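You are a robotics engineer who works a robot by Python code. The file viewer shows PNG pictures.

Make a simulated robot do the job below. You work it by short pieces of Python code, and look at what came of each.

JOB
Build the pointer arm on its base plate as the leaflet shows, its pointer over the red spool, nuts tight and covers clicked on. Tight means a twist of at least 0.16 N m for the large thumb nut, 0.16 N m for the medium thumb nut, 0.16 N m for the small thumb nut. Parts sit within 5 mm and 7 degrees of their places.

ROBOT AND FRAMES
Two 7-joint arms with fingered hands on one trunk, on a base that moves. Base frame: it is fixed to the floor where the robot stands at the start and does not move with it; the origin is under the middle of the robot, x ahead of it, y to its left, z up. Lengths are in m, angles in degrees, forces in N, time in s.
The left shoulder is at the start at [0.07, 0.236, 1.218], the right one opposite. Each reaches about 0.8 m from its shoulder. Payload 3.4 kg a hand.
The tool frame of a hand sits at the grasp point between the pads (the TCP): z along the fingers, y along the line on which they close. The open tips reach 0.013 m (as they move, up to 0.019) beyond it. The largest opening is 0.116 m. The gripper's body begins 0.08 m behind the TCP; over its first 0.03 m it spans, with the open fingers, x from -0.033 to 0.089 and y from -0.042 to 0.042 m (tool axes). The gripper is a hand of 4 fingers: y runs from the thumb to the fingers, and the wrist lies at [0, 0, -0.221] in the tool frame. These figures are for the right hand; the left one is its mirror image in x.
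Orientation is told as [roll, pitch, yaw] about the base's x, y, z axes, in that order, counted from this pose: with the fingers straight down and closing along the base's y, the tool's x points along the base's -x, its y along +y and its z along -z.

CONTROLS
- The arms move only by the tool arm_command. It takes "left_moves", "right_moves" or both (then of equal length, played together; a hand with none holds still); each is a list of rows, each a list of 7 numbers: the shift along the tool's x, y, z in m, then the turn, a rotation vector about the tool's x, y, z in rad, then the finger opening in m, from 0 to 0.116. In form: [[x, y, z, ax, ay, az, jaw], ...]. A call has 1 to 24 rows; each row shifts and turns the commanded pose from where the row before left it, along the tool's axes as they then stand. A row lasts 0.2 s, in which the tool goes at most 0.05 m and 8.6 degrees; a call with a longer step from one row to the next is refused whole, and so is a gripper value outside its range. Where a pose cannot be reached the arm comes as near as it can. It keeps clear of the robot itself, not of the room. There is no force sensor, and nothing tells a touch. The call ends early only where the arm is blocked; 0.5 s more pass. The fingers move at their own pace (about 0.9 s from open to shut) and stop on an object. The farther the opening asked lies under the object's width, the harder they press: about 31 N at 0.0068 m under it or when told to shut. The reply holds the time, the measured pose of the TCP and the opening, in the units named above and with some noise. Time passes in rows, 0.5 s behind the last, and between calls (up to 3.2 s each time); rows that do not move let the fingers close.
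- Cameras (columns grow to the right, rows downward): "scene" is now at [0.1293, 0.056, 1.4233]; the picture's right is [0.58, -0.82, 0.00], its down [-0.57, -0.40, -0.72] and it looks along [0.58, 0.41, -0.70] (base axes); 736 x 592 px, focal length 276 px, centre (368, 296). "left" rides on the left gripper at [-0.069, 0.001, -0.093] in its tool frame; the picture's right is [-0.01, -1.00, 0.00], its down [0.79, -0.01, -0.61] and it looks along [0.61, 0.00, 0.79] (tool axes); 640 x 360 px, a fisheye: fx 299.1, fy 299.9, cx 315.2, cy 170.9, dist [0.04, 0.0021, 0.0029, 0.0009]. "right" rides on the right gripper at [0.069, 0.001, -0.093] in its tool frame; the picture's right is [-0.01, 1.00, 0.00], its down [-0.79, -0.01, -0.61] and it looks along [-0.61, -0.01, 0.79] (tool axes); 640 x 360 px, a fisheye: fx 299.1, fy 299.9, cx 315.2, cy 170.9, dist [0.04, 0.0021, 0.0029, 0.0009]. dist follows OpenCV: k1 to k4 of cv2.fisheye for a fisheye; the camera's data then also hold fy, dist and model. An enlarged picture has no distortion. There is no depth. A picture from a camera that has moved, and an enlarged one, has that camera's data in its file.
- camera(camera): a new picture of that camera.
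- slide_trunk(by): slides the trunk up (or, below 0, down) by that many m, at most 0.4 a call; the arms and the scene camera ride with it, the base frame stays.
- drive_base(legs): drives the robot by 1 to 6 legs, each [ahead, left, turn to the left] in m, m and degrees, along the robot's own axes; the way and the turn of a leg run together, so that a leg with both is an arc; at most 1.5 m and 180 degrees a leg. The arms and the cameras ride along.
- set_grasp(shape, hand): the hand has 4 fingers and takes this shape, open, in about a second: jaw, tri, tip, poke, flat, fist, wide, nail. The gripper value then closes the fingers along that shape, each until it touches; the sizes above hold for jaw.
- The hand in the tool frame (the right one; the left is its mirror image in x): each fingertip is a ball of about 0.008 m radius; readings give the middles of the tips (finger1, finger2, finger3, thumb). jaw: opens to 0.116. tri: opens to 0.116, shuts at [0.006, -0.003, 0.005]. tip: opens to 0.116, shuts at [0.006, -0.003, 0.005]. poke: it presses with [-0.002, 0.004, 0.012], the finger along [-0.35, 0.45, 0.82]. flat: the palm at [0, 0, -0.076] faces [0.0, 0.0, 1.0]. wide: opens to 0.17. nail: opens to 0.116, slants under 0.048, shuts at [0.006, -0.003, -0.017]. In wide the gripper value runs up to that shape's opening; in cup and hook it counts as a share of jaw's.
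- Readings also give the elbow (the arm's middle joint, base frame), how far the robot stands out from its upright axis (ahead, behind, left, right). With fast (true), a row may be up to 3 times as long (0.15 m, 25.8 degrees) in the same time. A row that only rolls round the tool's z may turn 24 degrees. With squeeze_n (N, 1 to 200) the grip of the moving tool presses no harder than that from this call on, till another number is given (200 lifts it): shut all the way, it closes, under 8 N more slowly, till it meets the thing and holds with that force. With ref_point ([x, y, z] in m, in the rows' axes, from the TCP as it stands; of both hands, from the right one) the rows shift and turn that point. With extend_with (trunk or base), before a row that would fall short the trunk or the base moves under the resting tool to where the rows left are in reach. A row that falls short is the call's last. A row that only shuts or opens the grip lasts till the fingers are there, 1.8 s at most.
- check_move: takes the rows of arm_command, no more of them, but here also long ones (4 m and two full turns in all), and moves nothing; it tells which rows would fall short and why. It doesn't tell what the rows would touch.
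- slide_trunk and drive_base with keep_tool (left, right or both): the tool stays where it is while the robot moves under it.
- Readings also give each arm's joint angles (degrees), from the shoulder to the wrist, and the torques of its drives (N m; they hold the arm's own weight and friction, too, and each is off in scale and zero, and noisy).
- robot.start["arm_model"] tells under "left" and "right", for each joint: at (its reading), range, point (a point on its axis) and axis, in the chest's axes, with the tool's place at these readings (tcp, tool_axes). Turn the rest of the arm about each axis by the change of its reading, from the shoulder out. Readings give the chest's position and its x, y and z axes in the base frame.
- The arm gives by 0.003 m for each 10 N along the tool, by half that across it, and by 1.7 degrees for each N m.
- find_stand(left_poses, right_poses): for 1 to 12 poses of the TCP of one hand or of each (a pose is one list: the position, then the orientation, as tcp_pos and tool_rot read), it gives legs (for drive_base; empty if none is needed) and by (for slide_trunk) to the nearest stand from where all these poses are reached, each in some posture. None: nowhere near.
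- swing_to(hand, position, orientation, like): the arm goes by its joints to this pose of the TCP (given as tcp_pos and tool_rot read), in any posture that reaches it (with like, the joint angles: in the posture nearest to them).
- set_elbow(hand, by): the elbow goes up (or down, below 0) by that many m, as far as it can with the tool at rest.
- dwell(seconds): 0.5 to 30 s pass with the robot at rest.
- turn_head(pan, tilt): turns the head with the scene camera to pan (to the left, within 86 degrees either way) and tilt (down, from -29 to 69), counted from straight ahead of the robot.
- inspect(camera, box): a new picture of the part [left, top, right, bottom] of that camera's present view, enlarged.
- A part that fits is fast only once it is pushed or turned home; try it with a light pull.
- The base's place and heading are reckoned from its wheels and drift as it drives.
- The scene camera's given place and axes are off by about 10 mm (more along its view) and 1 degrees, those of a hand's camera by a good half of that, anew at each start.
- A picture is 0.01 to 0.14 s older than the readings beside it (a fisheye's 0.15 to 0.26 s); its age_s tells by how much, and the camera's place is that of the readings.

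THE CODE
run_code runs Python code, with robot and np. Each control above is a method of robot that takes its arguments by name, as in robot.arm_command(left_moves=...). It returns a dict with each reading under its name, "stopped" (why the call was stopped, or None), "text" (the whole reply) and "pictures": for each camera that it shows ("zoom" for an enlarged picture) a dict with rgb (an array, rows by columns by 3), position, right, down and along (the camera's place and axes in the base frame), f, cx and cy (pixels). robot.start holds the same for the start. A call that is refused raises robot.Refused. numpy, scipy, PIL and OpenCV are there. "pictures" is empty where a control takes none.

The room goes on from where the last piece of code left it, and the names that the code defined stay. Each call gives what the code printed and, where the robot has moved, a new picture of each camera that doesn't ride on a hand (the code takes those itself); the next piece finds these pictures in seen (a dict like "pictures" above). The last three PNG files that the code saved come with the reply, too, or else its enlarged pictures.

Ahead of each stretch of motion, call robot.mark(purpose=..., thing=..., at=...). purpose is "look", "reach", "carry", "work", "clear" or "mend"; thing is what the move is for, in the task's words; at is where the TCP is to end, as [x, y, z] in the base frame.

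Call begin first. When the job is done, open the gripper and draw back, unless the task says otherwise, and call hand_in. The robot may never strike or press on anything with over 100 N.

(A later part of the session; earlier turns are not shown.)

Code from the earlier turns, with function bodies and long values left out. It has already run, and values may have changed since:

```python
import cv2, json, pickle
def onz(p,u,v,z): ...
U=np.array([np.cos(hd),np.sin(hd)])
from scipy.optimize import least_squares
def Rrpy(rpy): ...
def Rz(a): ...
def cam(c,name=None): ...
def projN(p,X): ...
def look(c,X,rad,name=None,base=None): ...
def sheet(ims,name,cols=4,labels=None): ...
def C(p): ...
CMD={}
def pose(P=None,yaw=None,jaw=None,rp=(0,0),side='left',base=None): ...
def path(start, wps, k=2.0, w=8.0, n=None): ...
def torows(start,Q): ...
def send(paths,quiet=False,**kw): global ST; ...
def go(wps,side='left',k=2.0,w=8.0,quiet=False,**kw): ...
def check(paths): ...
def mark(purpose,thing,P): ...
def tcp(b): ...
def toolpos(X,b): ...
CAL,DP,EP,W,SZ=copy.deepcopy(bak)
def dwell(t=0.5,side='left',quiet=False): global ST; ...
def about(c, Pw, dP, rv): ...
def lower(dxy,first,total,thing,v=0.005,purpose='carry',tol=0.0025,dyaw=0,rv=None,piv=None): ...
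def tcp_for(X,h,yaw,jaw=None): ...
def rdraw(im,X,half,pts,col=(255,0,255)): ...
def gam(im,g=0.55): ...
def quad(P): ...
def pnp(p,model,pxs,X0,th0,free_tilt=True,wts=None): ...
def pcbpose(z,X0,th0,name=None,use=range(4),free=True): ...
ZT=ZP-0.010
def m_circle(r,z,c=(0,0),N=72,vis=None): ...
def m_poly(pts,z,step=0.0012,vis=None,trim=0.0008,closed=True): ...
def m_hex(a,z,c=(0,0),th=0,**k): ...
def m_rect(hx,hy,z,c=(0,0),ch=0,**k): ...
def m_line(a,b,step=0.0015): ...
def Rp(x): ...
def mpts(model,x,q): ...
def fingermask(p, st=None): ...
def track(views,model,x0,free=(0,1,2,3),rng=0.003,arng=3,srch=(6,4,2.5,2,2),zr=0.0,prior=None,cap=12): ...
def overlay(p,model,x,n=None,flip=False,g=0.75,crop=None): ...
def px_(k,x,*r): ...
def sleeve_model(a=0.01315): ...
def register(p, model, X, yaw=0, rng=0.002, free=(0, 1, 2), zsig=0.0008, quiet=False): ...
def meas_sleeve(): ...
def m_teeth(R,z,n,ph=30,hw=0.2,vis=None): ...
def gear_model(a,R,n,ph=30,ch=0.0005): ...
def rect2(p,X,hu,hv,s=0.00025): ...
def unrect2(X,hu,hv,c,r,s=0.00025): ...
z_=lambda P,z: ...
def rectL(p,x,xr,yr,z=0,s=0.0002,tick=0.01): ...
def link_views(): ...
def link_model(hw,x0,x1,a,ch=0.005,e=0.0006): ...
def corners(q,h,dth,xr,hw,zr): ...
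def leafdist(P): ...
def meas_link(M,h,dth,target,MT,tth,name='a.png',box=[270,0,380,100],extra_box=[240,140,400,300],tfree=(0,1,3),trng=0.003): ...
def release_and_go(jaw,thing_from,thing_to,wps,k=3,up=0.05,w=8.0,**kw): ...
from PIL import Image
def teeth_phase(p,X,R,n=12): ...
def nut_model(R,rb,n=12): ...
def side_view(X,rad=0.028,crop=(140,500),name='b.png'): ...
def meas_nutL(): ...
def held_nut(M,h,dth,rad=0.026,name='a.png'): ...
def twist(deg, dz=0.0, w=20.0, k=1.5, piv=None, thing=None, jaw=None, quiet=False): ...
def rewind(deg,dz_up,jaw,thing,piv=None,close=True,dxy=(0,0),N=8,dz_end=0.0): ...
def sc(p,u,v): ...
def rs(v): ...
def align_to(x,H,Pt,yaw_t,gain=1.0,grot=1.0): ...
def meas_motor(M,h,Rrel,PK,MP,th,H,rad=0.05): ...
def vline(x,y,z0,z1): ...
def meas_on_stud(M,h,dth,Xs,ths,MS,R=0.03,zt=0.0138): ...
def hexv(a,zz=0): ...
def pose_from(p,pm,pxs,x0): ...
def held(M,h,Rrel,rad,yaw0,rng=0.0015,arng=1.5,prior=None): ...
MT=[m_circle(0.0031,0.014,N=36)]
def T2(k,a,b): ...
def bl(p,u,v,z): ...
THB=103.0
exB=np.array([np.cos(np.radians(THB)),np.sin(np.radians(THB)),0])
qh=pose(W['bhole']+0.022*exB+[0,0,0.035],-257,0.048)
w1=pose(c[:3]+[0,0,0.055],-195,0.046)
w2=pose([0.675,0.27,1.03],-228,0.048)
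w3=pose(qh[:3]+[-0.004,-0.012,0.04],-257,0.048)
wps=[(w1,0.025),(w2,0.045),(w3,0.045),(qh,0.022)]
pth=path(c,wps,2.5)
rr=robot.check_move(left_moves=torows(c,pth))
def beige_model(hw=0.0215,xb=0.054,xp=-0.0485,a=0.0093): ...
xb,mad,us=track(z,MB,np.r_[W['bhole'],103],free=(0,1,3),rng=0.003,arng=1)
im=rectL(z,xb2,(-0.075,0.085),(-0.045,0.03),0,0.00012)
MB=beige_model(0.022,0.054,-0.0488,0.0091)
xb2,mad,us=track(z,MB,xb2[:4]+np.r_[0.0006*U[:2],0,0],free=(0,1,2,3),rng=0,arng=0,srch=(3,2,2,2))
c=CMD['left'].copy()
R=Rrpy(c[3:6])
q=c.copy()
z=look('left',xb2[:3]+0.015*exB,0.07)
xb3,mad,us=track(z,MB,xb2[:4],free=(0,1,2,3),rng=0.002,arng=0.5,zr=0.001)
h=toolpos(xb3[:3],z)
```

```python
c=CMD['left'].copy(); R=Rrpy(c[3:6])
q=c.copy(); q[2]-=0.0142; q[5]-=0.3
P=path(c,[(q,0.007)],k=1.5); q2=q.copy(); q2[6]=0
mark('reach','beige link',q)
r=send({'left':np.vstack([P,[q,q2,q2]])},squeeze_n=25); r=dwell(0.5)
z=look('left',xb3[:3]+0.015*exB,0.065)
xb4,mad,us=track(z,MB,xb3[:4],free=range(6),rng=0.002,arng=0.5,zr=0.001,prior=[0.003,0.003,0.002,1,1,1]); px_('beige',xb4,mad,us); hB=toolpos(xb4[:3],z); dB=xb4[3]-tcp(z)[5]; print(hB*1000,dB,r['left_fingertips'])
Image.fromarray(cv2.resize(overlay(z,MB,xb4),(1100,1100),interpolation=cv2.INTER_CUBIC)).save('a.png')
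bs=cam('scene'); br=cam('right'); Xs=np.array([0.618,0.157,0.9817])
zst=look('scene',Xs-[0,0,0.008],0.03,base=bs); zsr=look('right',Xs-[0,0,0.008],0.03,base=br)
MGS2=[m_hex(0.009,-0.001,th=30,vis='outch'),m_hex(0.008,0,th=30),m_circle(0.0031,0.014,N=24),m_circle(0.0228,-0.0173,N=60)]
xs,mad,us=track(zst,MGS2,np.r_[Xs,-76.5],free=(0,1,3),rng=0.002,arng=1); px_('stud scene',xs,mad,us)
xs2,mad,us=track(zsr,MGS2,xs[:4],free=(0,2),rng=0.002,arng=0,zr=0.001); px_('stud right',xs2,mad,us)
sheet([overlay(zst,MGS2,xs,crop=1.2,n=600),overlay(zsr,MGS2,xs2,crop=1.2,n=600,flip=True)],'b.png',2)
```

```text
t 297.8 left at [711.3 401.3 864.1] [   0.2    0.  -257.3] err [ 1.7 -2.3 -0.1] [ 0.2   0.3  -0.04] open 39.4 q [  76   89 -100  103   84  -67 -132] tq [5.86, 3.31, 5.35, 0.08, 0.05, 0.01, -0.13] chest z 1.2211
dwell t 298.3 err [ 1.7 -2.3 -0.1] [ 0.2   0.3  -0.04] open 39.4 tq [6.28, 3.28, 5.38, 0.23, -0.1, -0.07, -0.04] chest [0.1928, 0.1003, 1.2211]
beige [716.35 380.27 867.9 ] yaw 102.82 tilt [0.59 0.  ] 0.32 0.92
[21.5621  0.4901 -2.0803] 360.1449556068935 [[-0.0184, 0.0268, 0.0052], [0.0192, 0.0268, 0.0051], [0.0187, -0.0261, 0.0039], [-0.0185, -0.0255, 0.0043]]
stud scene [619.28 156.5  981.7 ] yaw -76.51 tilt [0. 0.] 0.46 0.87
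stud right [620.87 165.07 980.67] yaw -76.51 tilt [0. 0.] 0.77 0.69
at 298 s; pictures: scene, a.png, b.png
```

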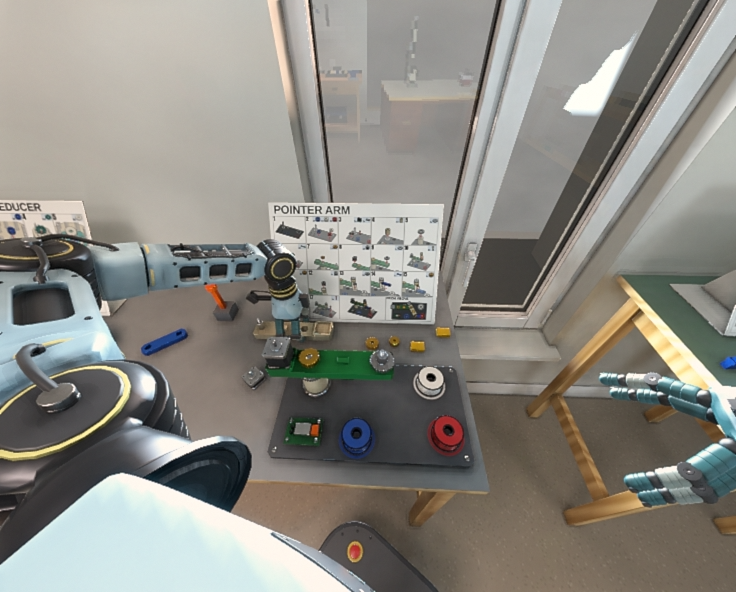

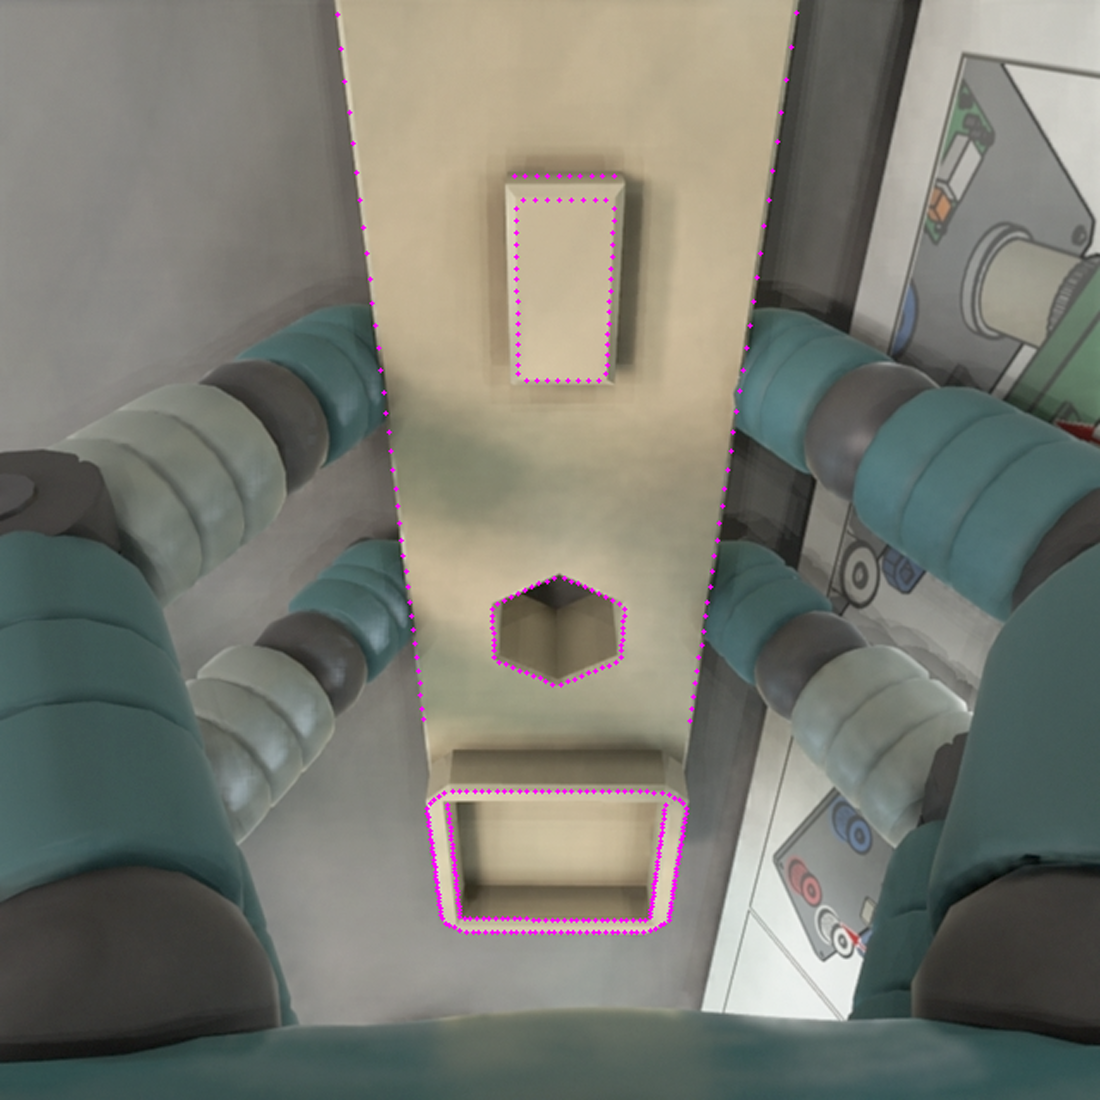

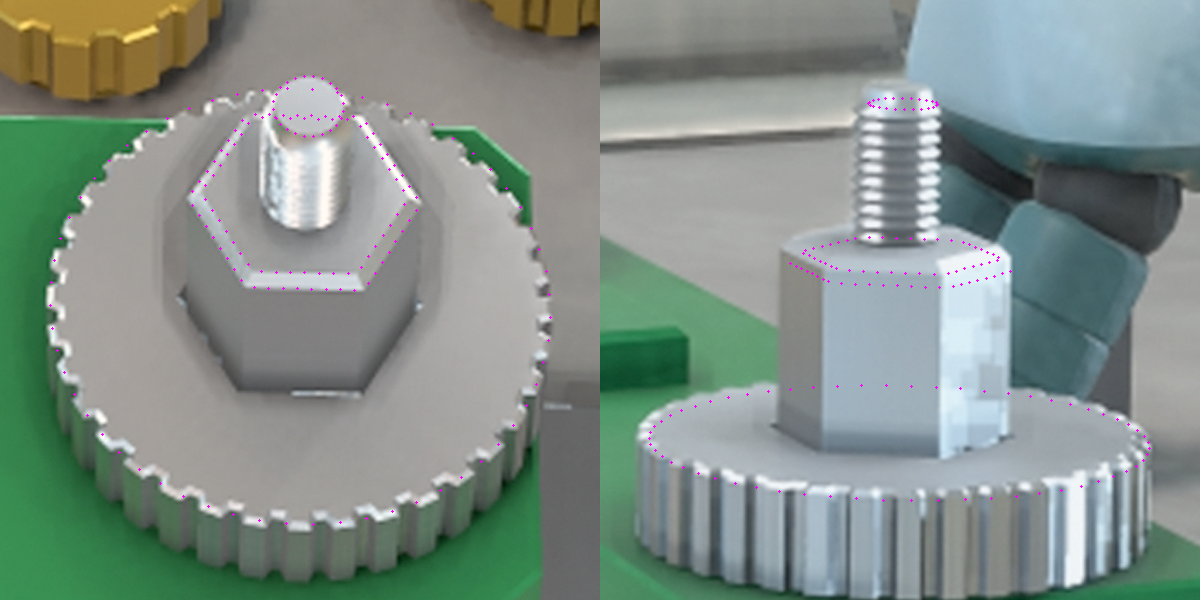

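```python
W['gstud']=np.array([0.6192,0.1565,0.9817]); THS=-76.5
c=CMD['left'].copy(); dB=0.145
qh=tcp_for(W['gstud']+[0,0,0.014+0.005+0.018],hB,THS-60-dB,0.0); qh[2]-=0.002
w0=c.copy(); w0[:3]+=[-0.002,0,0.014]
w1=pose([0.695,0.385,0.96],-256); w2=pose([0.68,0.345,1.05],-240); w3=pose(qh[:3]+[0.006,0.012,0.028],THS-60-3)
pth=path(c,[(w0,0.012),(w1,0.035),(w2,0.035),(w3,0.045),(qh,0.015)],2.5,w=8.3); print(len(pth))
for q in pth:
    Rt=Rrpy(q[3:6]); Hh=q[:3]+Rt@hB; Rl=Rz(np.radians(q[5]+dB)); pts=np.array([Hh+Rl@[x_,y_,-0.018] for x_ in np.linspace(-0.071,0.128,21) for y_ in(-0.022,0.022)])
    dm=np.linalg.norm(pts[:,:2]-W['pkL'][:2],axis=1).min(); rel=(pts-np.r_[W['stud0'][:2],0])@Rz(np.radians(-76.5)); dg=np.min(np.maximum(np.abs(rel[:,1])-0.0255,np.abs(rel[:,0]-0.04)-0.122))
    print(np.round(q[:3]*1000),round(q[5]),'bottom',round(pts[0,2]*1000),'to motor axis',round(dm*1000),'to green',round(dg*1000),'leaf',np.round(np.min(leafdist(pts))*1000))
check({'left':pth})
```

```text
23
[709. 404. 867.] -257 bottom 851 to motor axis 123 to green 97 leaf 18.0
[708. 402. 877.] -257 bottom 861 to motor axis 121 to green 95 leaf 25.0
[704. 398. 900.] -257 bottom 884 to motor axis 117 to green 92 leaf 40.0
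[699. 391. 932.] -256 bottom 916 to motor axis 110 to green 85 leaf 61.0
[694. 381. 965.] -254 bottom 949 to motor axis 103 to green 73 leaf 81.0
[689. 368. 997.] -249 bottom 981 to motor axis 93 to green 59 leaf 98.0
[ 683.  354. 1027.] -244 bottom 1011 to motor axis 79 to green 43 leaf 112.0
[ 678.  339. 1044.] -237 bottom 1028 to motor axis 60 to green 24 leaf 120.0
[ 672.  324. 1049.] -229 bottom 1033 to motor axis 36 to green 2 leaf 122.0
[ 666.  308. 1049.] -220 bottom 1033 to motor axis 7 to green -19 leaf 121.0
[ 660.  292. 1048.] -212 bottom 1032 to motor axis 20 to green -23 leaf 122.0
[ 654.  276. 1047.] -204 bottom 1031 to motor axis 12 to green -25 leaf 124.0
[ 649.  260. 1047.] -195 bottom 1031 to motor axis 44 to green -24 leaf 128.0
[ 643.  244. 1046.] -187 bottom 1030 to motor axis 73 to green -24 leaf 133.0
[ 637.  229. 1045.] -179 bottom 1030 to motor axis 100 to green -22 leaf 140.0
[ 631.  213. 1045.] -170 bottom 1029 to motor axis 122 to green -25 leaf 149.0
[ 625.  197. 1044.] -162 bottom 1028 to motor axis 139 to green -24 leaf 157.0
[ 619.  181. 1044.] -154 bottom 1028 to motor axis 149 to green -21 leaf 164.0
[ 613.  166. 1042.] -146 bottom 1026 to motor axis 152 to green -23 leaf 171.0
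[ 609.  154. 1036.] -140 bottom 1020 to motor axis 151 to green -24 leaf 176.0
[ 606.  147. 1026.] -138 bottom 1010 to motor axis 151 to green -22 leaf 176.0
[ 604.  143. 1017.] -137 bottom 1002 to motor axis 151 to green -25 leaf 174.0
[ 603.  142. 1015.] -137 bottom 999 to motor axis 151 to green -25 leaf 174.0
check 23 rows: every row is in reach
left fingertips at the last pose, as now bent (base frame): [[0.604, 0.106, 1.013], [0.632, 0.132, 1.014], [0.596, 0.171, 1.014], [0.569, 0.146, 1.014]]
at 298 s; pictures: scene
```

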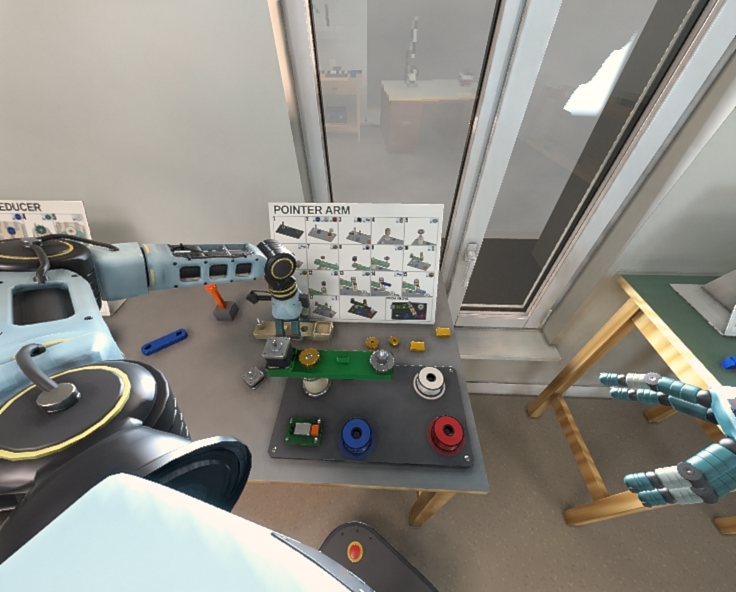

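```python
w2=pose([0.68,0.345,1.062],-240); w3=pose(qh[:3]+[0.006,0.012,0.032],THS-60-3)
pth=path(c,[(w0,0.012),(w1,0.036),(w2,0.038),(w3,0.045),(qh,0.016)],2.5,w=8.3); print(len(pth))
mark('carry','beige link',qh)
Rrel=Rrpy(tcp(z)[3:6]).T@Rp(xb4)
r=send({'left':pth}); r=dwell(0.5)
def held_link(M,h,Rrel,yaw0,dx=0.015,rad=0.065):
    m=tcp(cam('left')); Rt=Rrpy(m[3:6]); Xh=m[:3]+Rt@h; z=look('left',Xh+Rt@Rrel@[dx,0,0],rad)
    v=least_squares(lambda v:(Rp(np.r_[0,0,0,v])-Rt@Rrel).ravel(),[yaw0,0,0]).x
    x,mad,us=track(z,M,np.r_[Xh,v],free=range(6),rng=0.001,arng=0.5,prior=[0.003,0.003,0.002,1,1.5,1.5]); px_('held',x,mad,us); print('in tool',toolpos(x[:3],z)*1000,x[3]-m[5]); return x,z
x,z=held_link(MB,hB,Rrel,-137)
Image.fromarray(cv2.resize(overlay(z,MB,x),(1100,1100),interpolation=cv2.INTER_CUBIC)).save('a.png')
zr_=side_view(W['gstud']+[0,0,0.01],0.045,(100,540)); zs=look('scene',W['gstud']+[0,0,0.01],0.05,'c.png')
```

```text
24
t 303.8 left at [ 604.4  140.6 1018. ] [   0.3   -0.3 -136.6] err [ 1.3 -1.4  3.4] [ 0.3  -0.3   0.01] open 39.4 q [ 91  60 -86 129  93 -93  43] tq [9.15, 0.06, 5.43, -0.37, 0.02, -0.05, -0.11] chest z 1.2178
dwell t 304.3 err [ 1.3 -1.4  3.4] [ 0.3  -0.3  -0.09] open 39.4 tq [9.4, 0.55, 5.52, -0.14, 0.01, -0.04, -0.06] chest [0.1917, 0.0986, 1.2178]
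held [ 619.7   154.55 1019.61] yaw -136.44 tilt [-0.73  0.63] 0.27 0.88
in tool [21.4365  0.5379 -2.1796] 0.13130421084693467
at 304 s; pictures: scene, a.png, b.png, c.png
```

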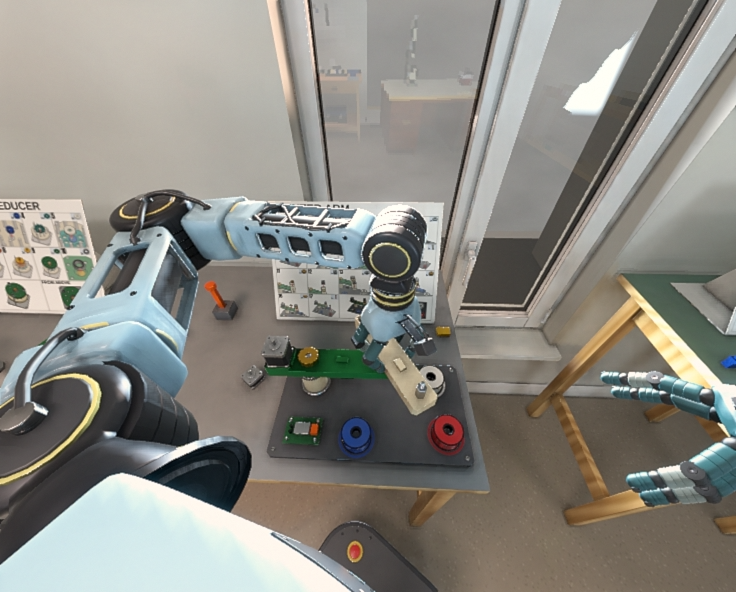

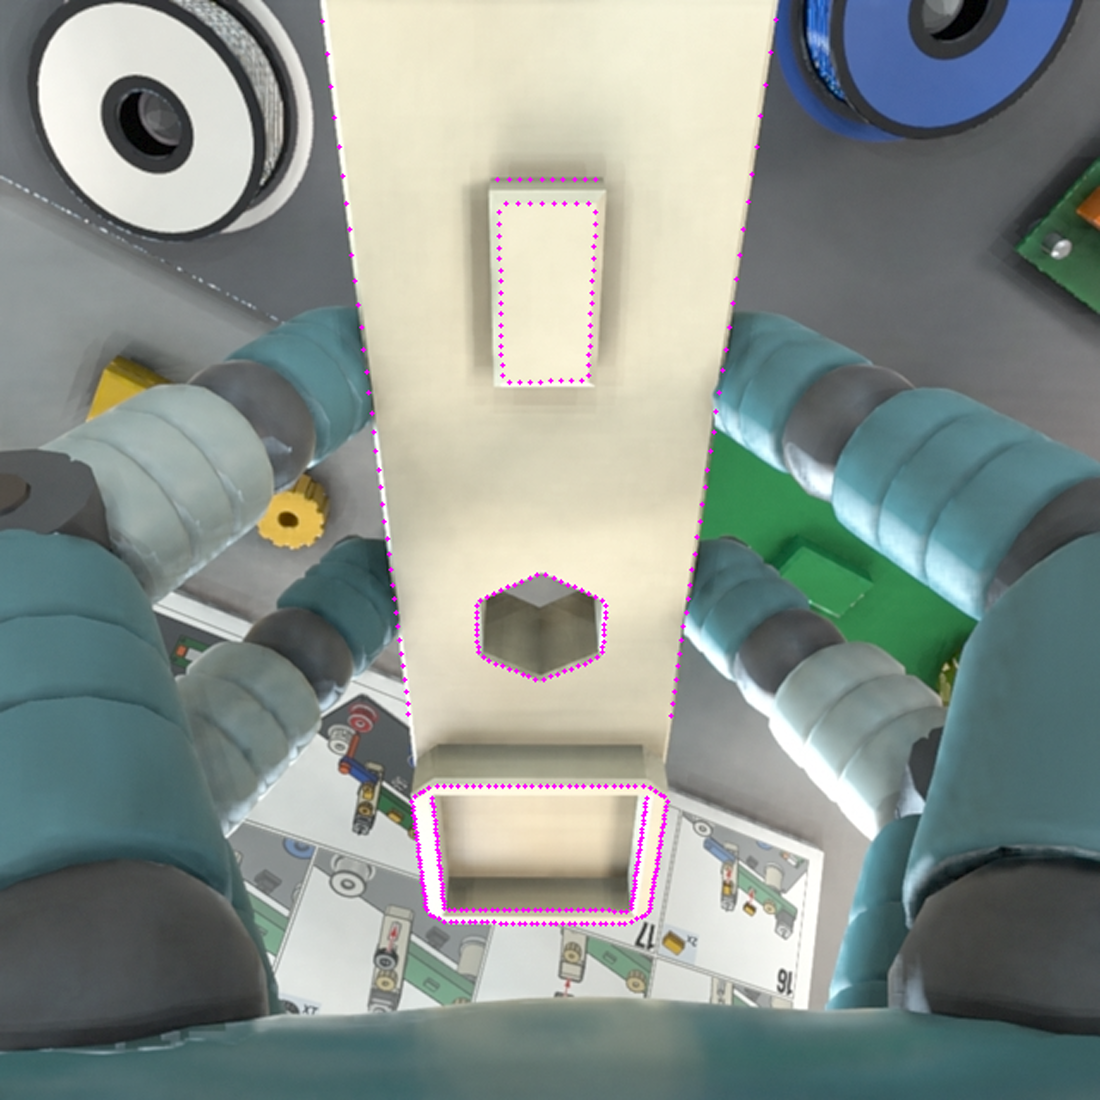

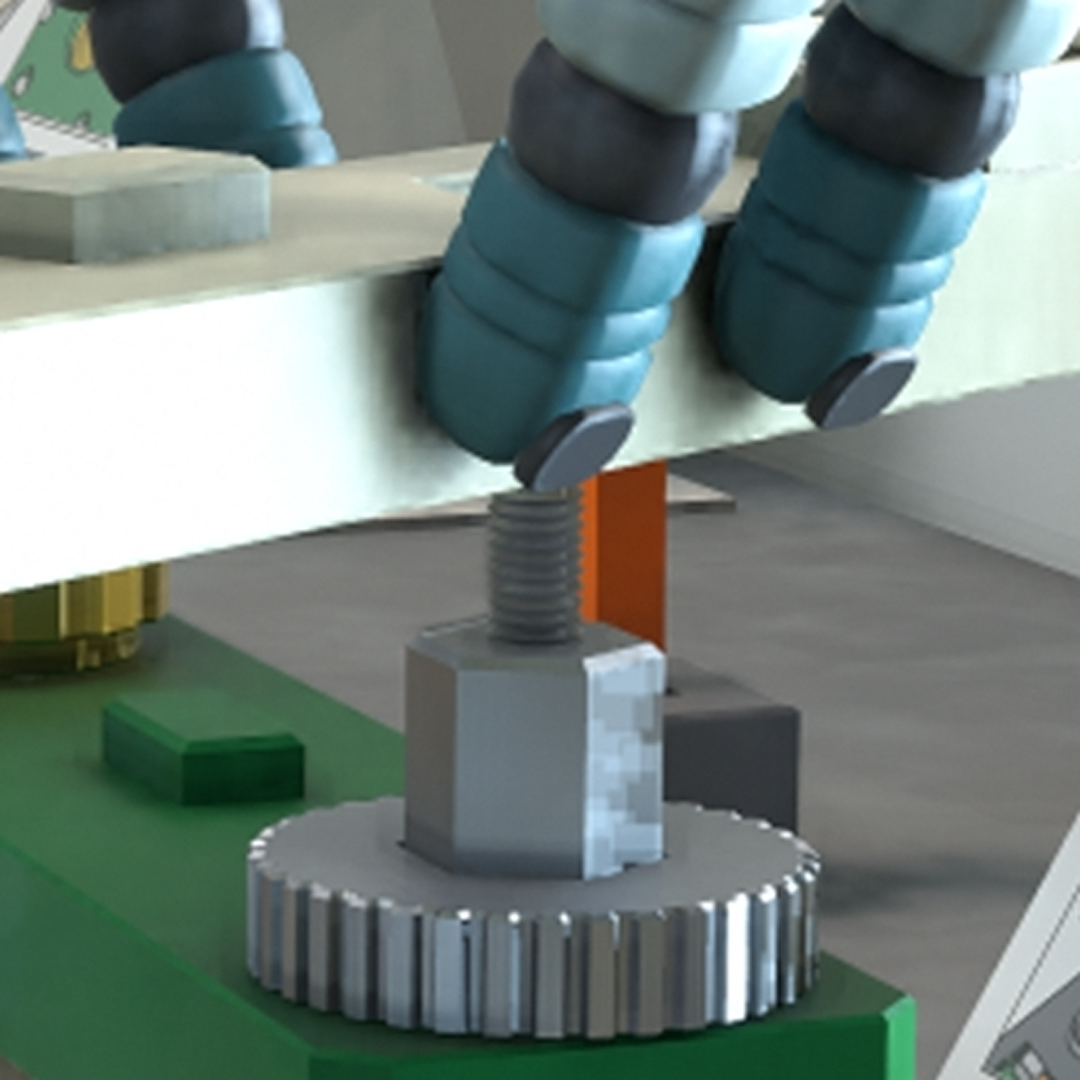

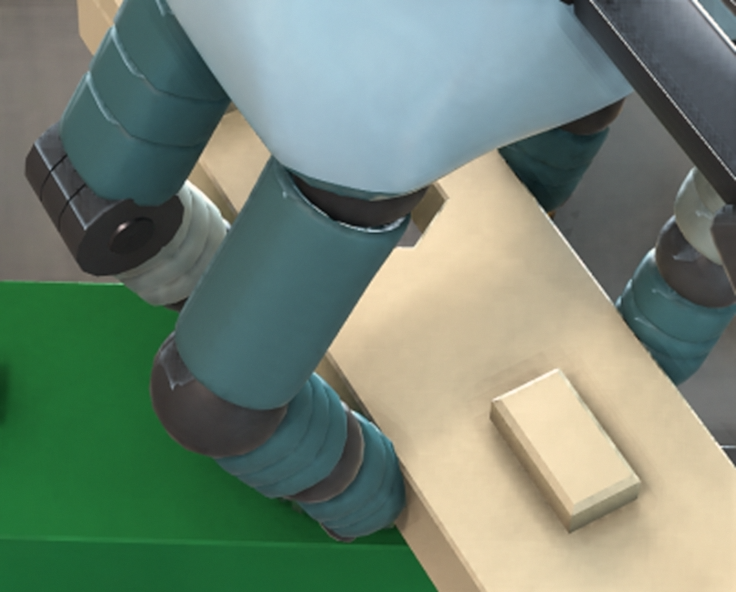

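```python
zs2=look('scene',x[:3]+Rp(x)@[0.05,0,0],0.075)
xs_,mad,us=track(zs2,MB,x,free=(0,1,3),rng=0.003,arng=0.5); px_('scene link',xs_,mad,us)
Pb,d,rv=align_to(x,0.018,W['gstud']+[0,0,0.0035],THS-60)
c=CMD['left'].copy(); off=c[:3]-tcp(z)[:3]
dxy=W['gstud'][:2]-(x[:2]+xs_[:2])/2; print(dxy)
q=about(c,Pb+off,np.r_[dxy*0.8,d[2]],rv*0.8); w1=about(c,Pb+off,np.r_[dxy*0.8,-0.004],rv*0.8)
mark('carry','beige link',q)
Rrel=Rrpy(tcp(z)[3:6]).T@Rp(x); hB=toolpos(x[:3],z)
r=go([(w1,0.004),(q,0.006)],k=1.5); r=dwell(0.5)
x,z=held_link(MB,hB,Rrel,-137)
z2=look('left',x[:3],0.016)
sheet([overlay(z,MB,x),overlay(dict(z2,rgb=overlay(z2,MB,x,g=1)),MT,np.r_[x[:2],W['gstud'][2],0,0,0])],'a.png',2)
zr_=side_view(W['gstud']+[0,0,0.01],0.045,(100,540)); zs=look('scene',W['gstud']+[0,0,0.01],0.05,'c.png')
```

```text
scene link [ 619.18  155.57 1019.61] yaw -136.24 tilt [-0.73  0.63] 0.75 0.39
bottom [ 619.5  154.3 1001.6] d [ -0.3    2.18 -16.41] rv [ 0.73 -0.63 -0.06]
[-0.0002  0.0014]
t 305.6 left at [ 602.4  140.1 1002.6] [   0.     0.5 -136.5] err [-0.4 -2.9  4.7] [ 0.08 -0.27  0.16] open 39.4 q [ 90  59 -88 129  90 -92  44] tq [8.61, -0.12, 5.23, -0.26, -0.07, 0.05, -0.04] chest z 1.2179
dwell t 306.1 err [-0.5 -3.1  4.6] [ 0.08 -0.27  0.16] open 39.4 tq [9.25, 0.81, 5.4, -0.16, 0.0, -0.05, -0.06] chest [0.1917, 0.0986, 1.2178]
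held [ 618.64  155.02 1005.01] yaw -136.48 tilt [-0.03  0.24] 0.33 0.87
in tool [21.352   0.5133 -2.264 ] 0.1553516982151848
at 306 s; pictures: scene, a.png, b.png, c.png
```

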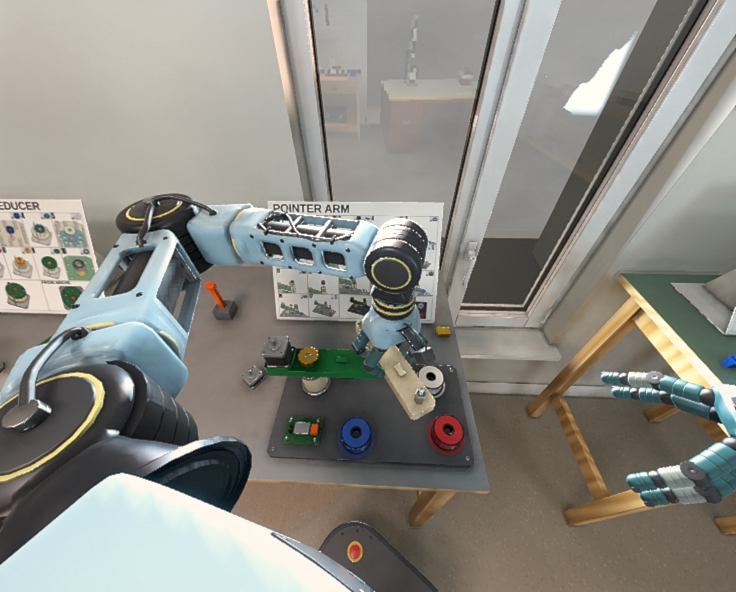

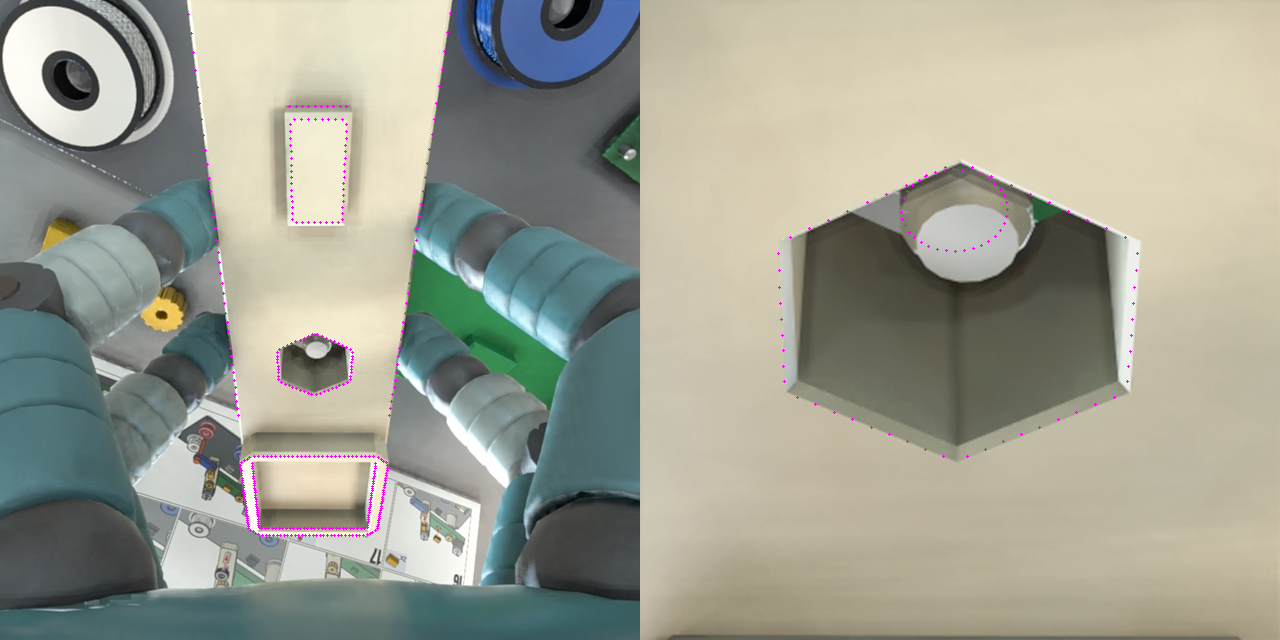

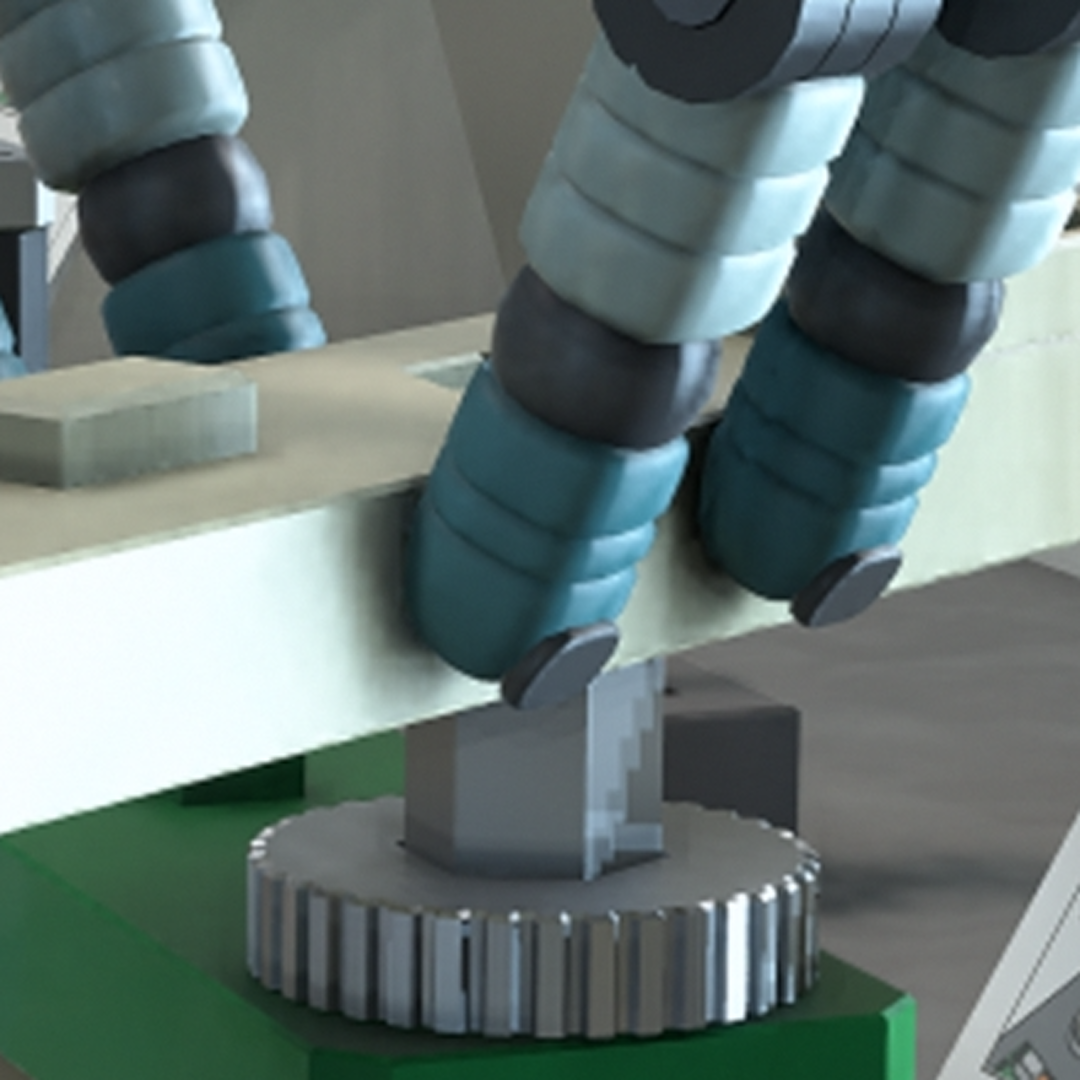

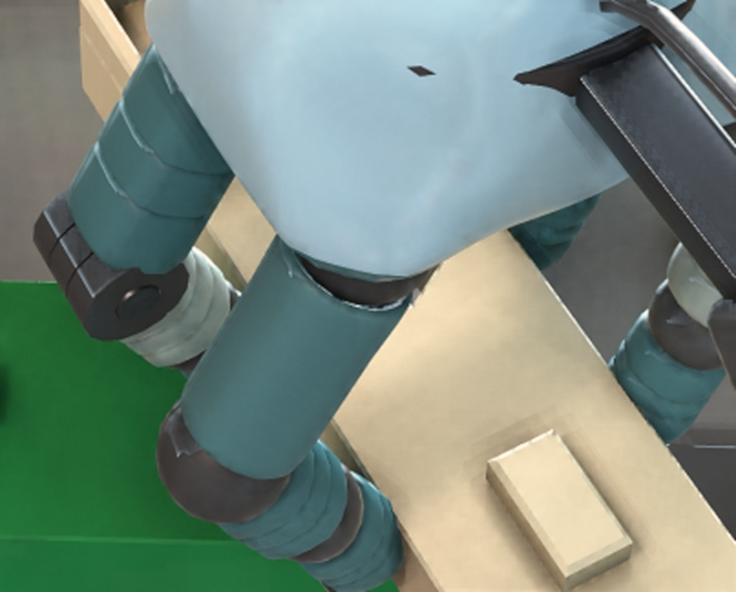

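```python
tipx,mad,us=track(z2,[m_circle(0.003,0.014,N=36)],np.r_[onz(C(z2),968-640,243,0.9957)[:2],0.9817,0],free=(0,1),rng=0,arng=0,srch=(4,3,2)); px_('tip',tipx,mad,us)
xh,mad,us=track(z2,[MB[2]],x,free=(0,1),rng=0,arng=0,srch=(4,3,2)); px_('hole',xh,mad,us)
zr2=look('right',W['gstud']+[0,0,0.008],0.06)
# link frame: camera sees the side y=+22 (toward -y world)
ML=[m_line([-0.07,0.022,-0.0176],[-0.01,0.022,-0.0176],0.002),m_line([0.05,0.022,-0.0176],[0.09,0.022,-0.0176],0.002),m_line([0.052,0.022,-0.0004],[0.09,0.022,-0.0004],0.002),m_line([0.015,-0.0215,0],[0.04,-0.0215,0],0.002),
    vline(0.065,0.006,0.0003,0.004),vline(0.043,0.006,0.0003,0.004),m_line([0.044,0.006,0],[0.064,0.006,0],0.001),m_line([0.065,0.005,0],[0.065,-0.005,0],0.001)]
xl,mad,us=track(zr2,ML,x,free=(0,2),rng=0.002,arng=0,zr=0.003); px_('link side',xl,mad,us)
MSs=[vline(*p_[:2],-0.016,-0.008) for p_ in hexv(0.009)@Rz(np.pi/6).T if p_[0]>-0.006 or p_[1]<-0.005]+[m_circle(0.0228,-0.0175,N=90,vis='out'),m_circle(0.0228,-0.0268,N=90,vis='out')]
xq,mad,us=track(zr2,MSs,np.r_[W['gstud'],THS],free=(0,2),rng=0.002,arng=0,zr=0.002); px_('stud side',xq,mad,us)
im=overlay(dict(zr2,rgb=overlay(zr2,ML,xl,g=1)),MSs,xq,flip=True); Image.fromarray(cv2.resize(im[160:480,100:540],(1320,960),interpolation=cv2.INTER_CUBIC)).save('a.png')
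def raypt(p,X,y):  # point on the camera ray through X at given world y
    o=C(p)['position']; return o+(X-o)*(y-o[1])/(X[1]-o[1])
a=raypt(zr2,xl[:3],0.1553); b=raypt(zr2,xq[:3],0.1565); print(a*1000,b*1000,'dx,dz',(a-b)*1000)
dz=(a-b)[2]; tp=onz(C(z2),*projN(C(z2),tipx[:3]+[0,0,0.014])[0],xh[2]-dz+0.014); print('stud - hole',(tp-xh[:3])*1000)
```

```text
tip [619.93 157.34 981.7 ] yaw 0.00 tilt [0. 0.] 0.18 0.94
hole [ 618.63  155.14 1005.01] yaw -136.48 tilt [-0.03  0.24] 0.35 1.0
link side [ 615.21  135.86 1007.48] yaw -136.48 tilt [-0.03  0.24] 0.5 0.68
stud side [621.09 167.99 979.77] yaw -76.50 tilt [0. 0.] 0.56 0.84
[ 618.8174  155.3    1004.5771] [618.9584 156.5    982.0472] dx,dz [-0.141  -1.2    22.5298]
stud - hole [ 0.8256  1.7185 -8.5298]
at 306 s; pictures: a.png
```

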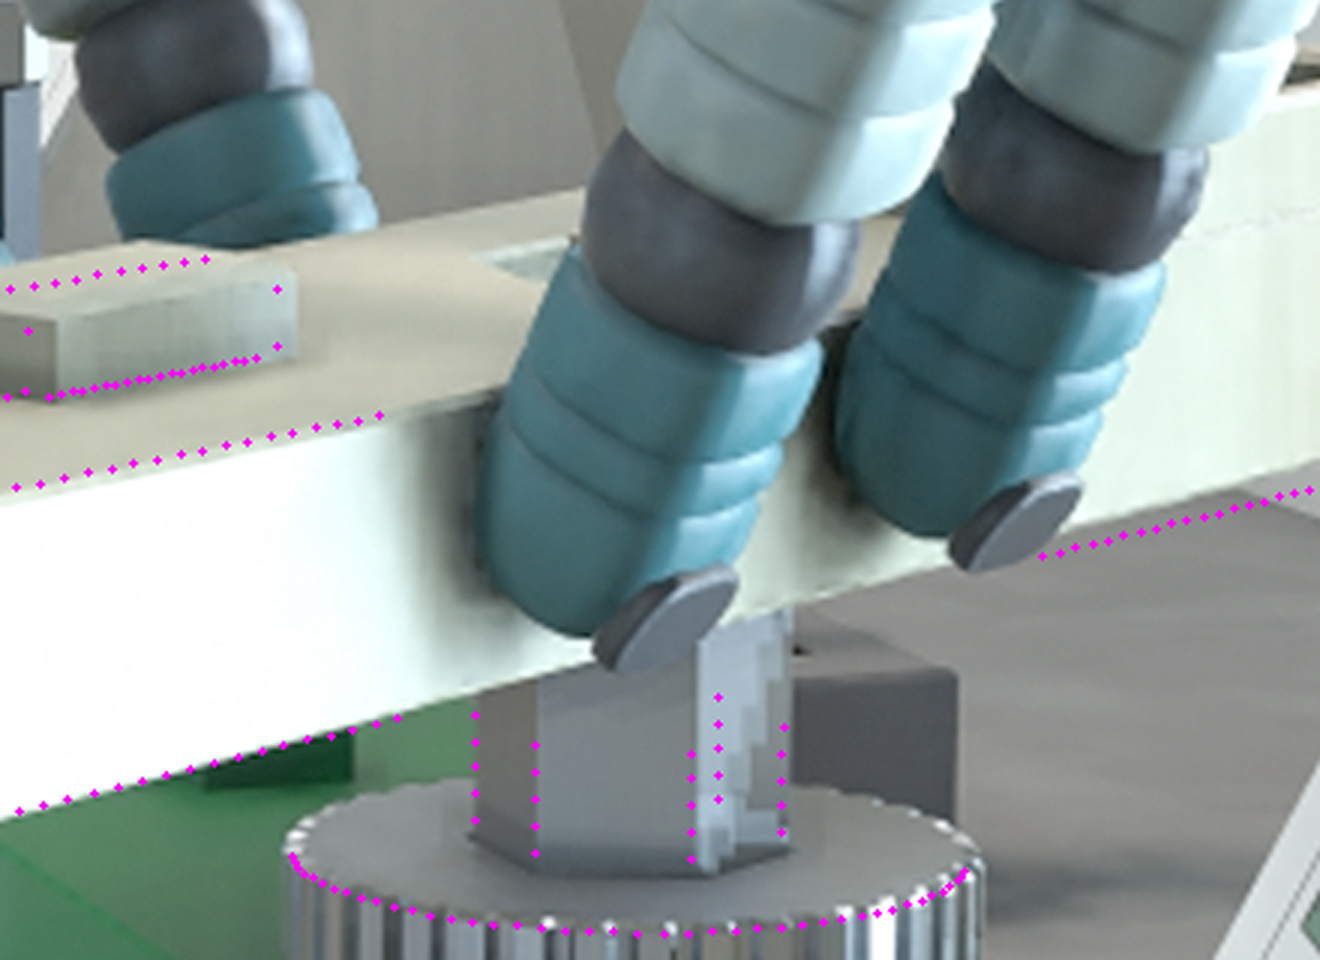

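```python
xl,mad,us=track(zr2,ML,np.r_[x[0],0.1551,1.0045,x[3:]],free=(0,2),rng=0,arng=0,srch=(8,6,4,3,2)); px_('link side',xl,mad,us)
xq,mad,us=track(zr2,MSs,np.r_[0.619,0.1565,0.982,THS],free=(0,2),rng=0,arng=0,srch=(5,4,3,2)); px_('stud side',xq,mad,us)
im=overlay(dict(zr2,rgb=overlay(zr2,ML+[MB[2]],xl,g=1)),MSs,xq,flip=True); Image.fromarray(cv2.resize(im[160:480,100:540],(1320,960),interpolation=cv2.INTER_CUBIC)).save('a.png')
dz=(xl-xq)[2]; tp=onz(C(z2),*projN(C(z2),tipx[:3]+[0,0,0.014])[0],xh[2]-dz+0.014); print('side',(xq-xl)[:3]*1000,'left: stud - hole',(tp-xh[:3])*1000)
```

```text
link side [ 619.8   155.1  1003.75] yaw -136.48 tilt [-0.03  0.24] 0.57 0.81
stud side [619.22 156.5  982.74] yaw -76.50 tilt [0. 0.] 0.47 0.86
side [ -0.5811   1.4    -21.0034] left: stud - hole [-0.0988  0.778  -7.0034]
at 306 s; pictures: a.png
```

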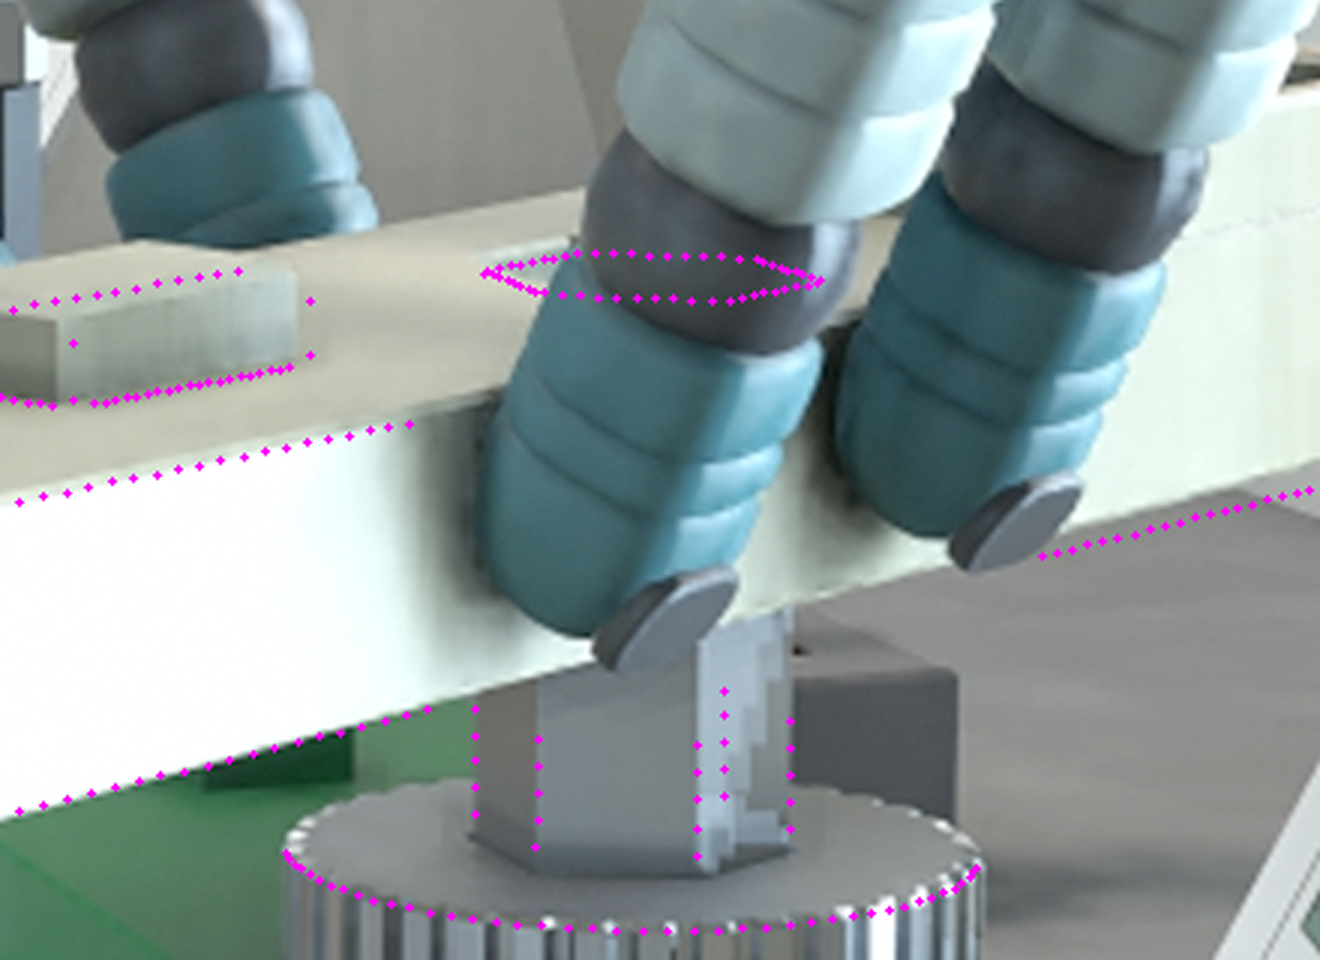

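```python
ok=lower(np.array([0.0003,0.0010]),0.0085,0.0085,'beige link',v=0.003)
r=dwell(0.5)
Rrel=Rrpy(tcp(z)[3:6]).T@Rp(x); hB=toolpos(x[:3],z)
x,z=held_link(MB,hB,Rrel,-137); z2=look('left',x[:3],0.016,'a.png')
zr_=side_view(W['gstud']+[0,0,0.01],0.045,(100,540))
```

```text
t 307.4 left at [603.1 140.9 994.2] [   0.1    0.6 -136.5] err [-0.  -3.1  4.8] [ 0.18 -0.17  0.16] open 39.4 q [ 89  60 -88 129  89 -91  44] tq [7.69, 1.23, 3.83, -0.25, -0.06, -0.46, -0.09] chest z 1.2173
dwell t 307.9 err [ 0.1 -3.1  4.7] [ 0.18 -0.17  0.16] open 39.4 tq [7.89, 1.34, 3.93, -0.09, 0.05, -0.56, -0.05] chest [0.1919, 0.0985, 1.2173]
held [618.65 155.7  998.35] yaw -136.59 tilt [-0.05 -0.22] 0.26 0.89
in tool [21.2286  0.381  -2.6026] 0.06254731549978487
at 308 s; pictures: scene, a.png, b.png
```

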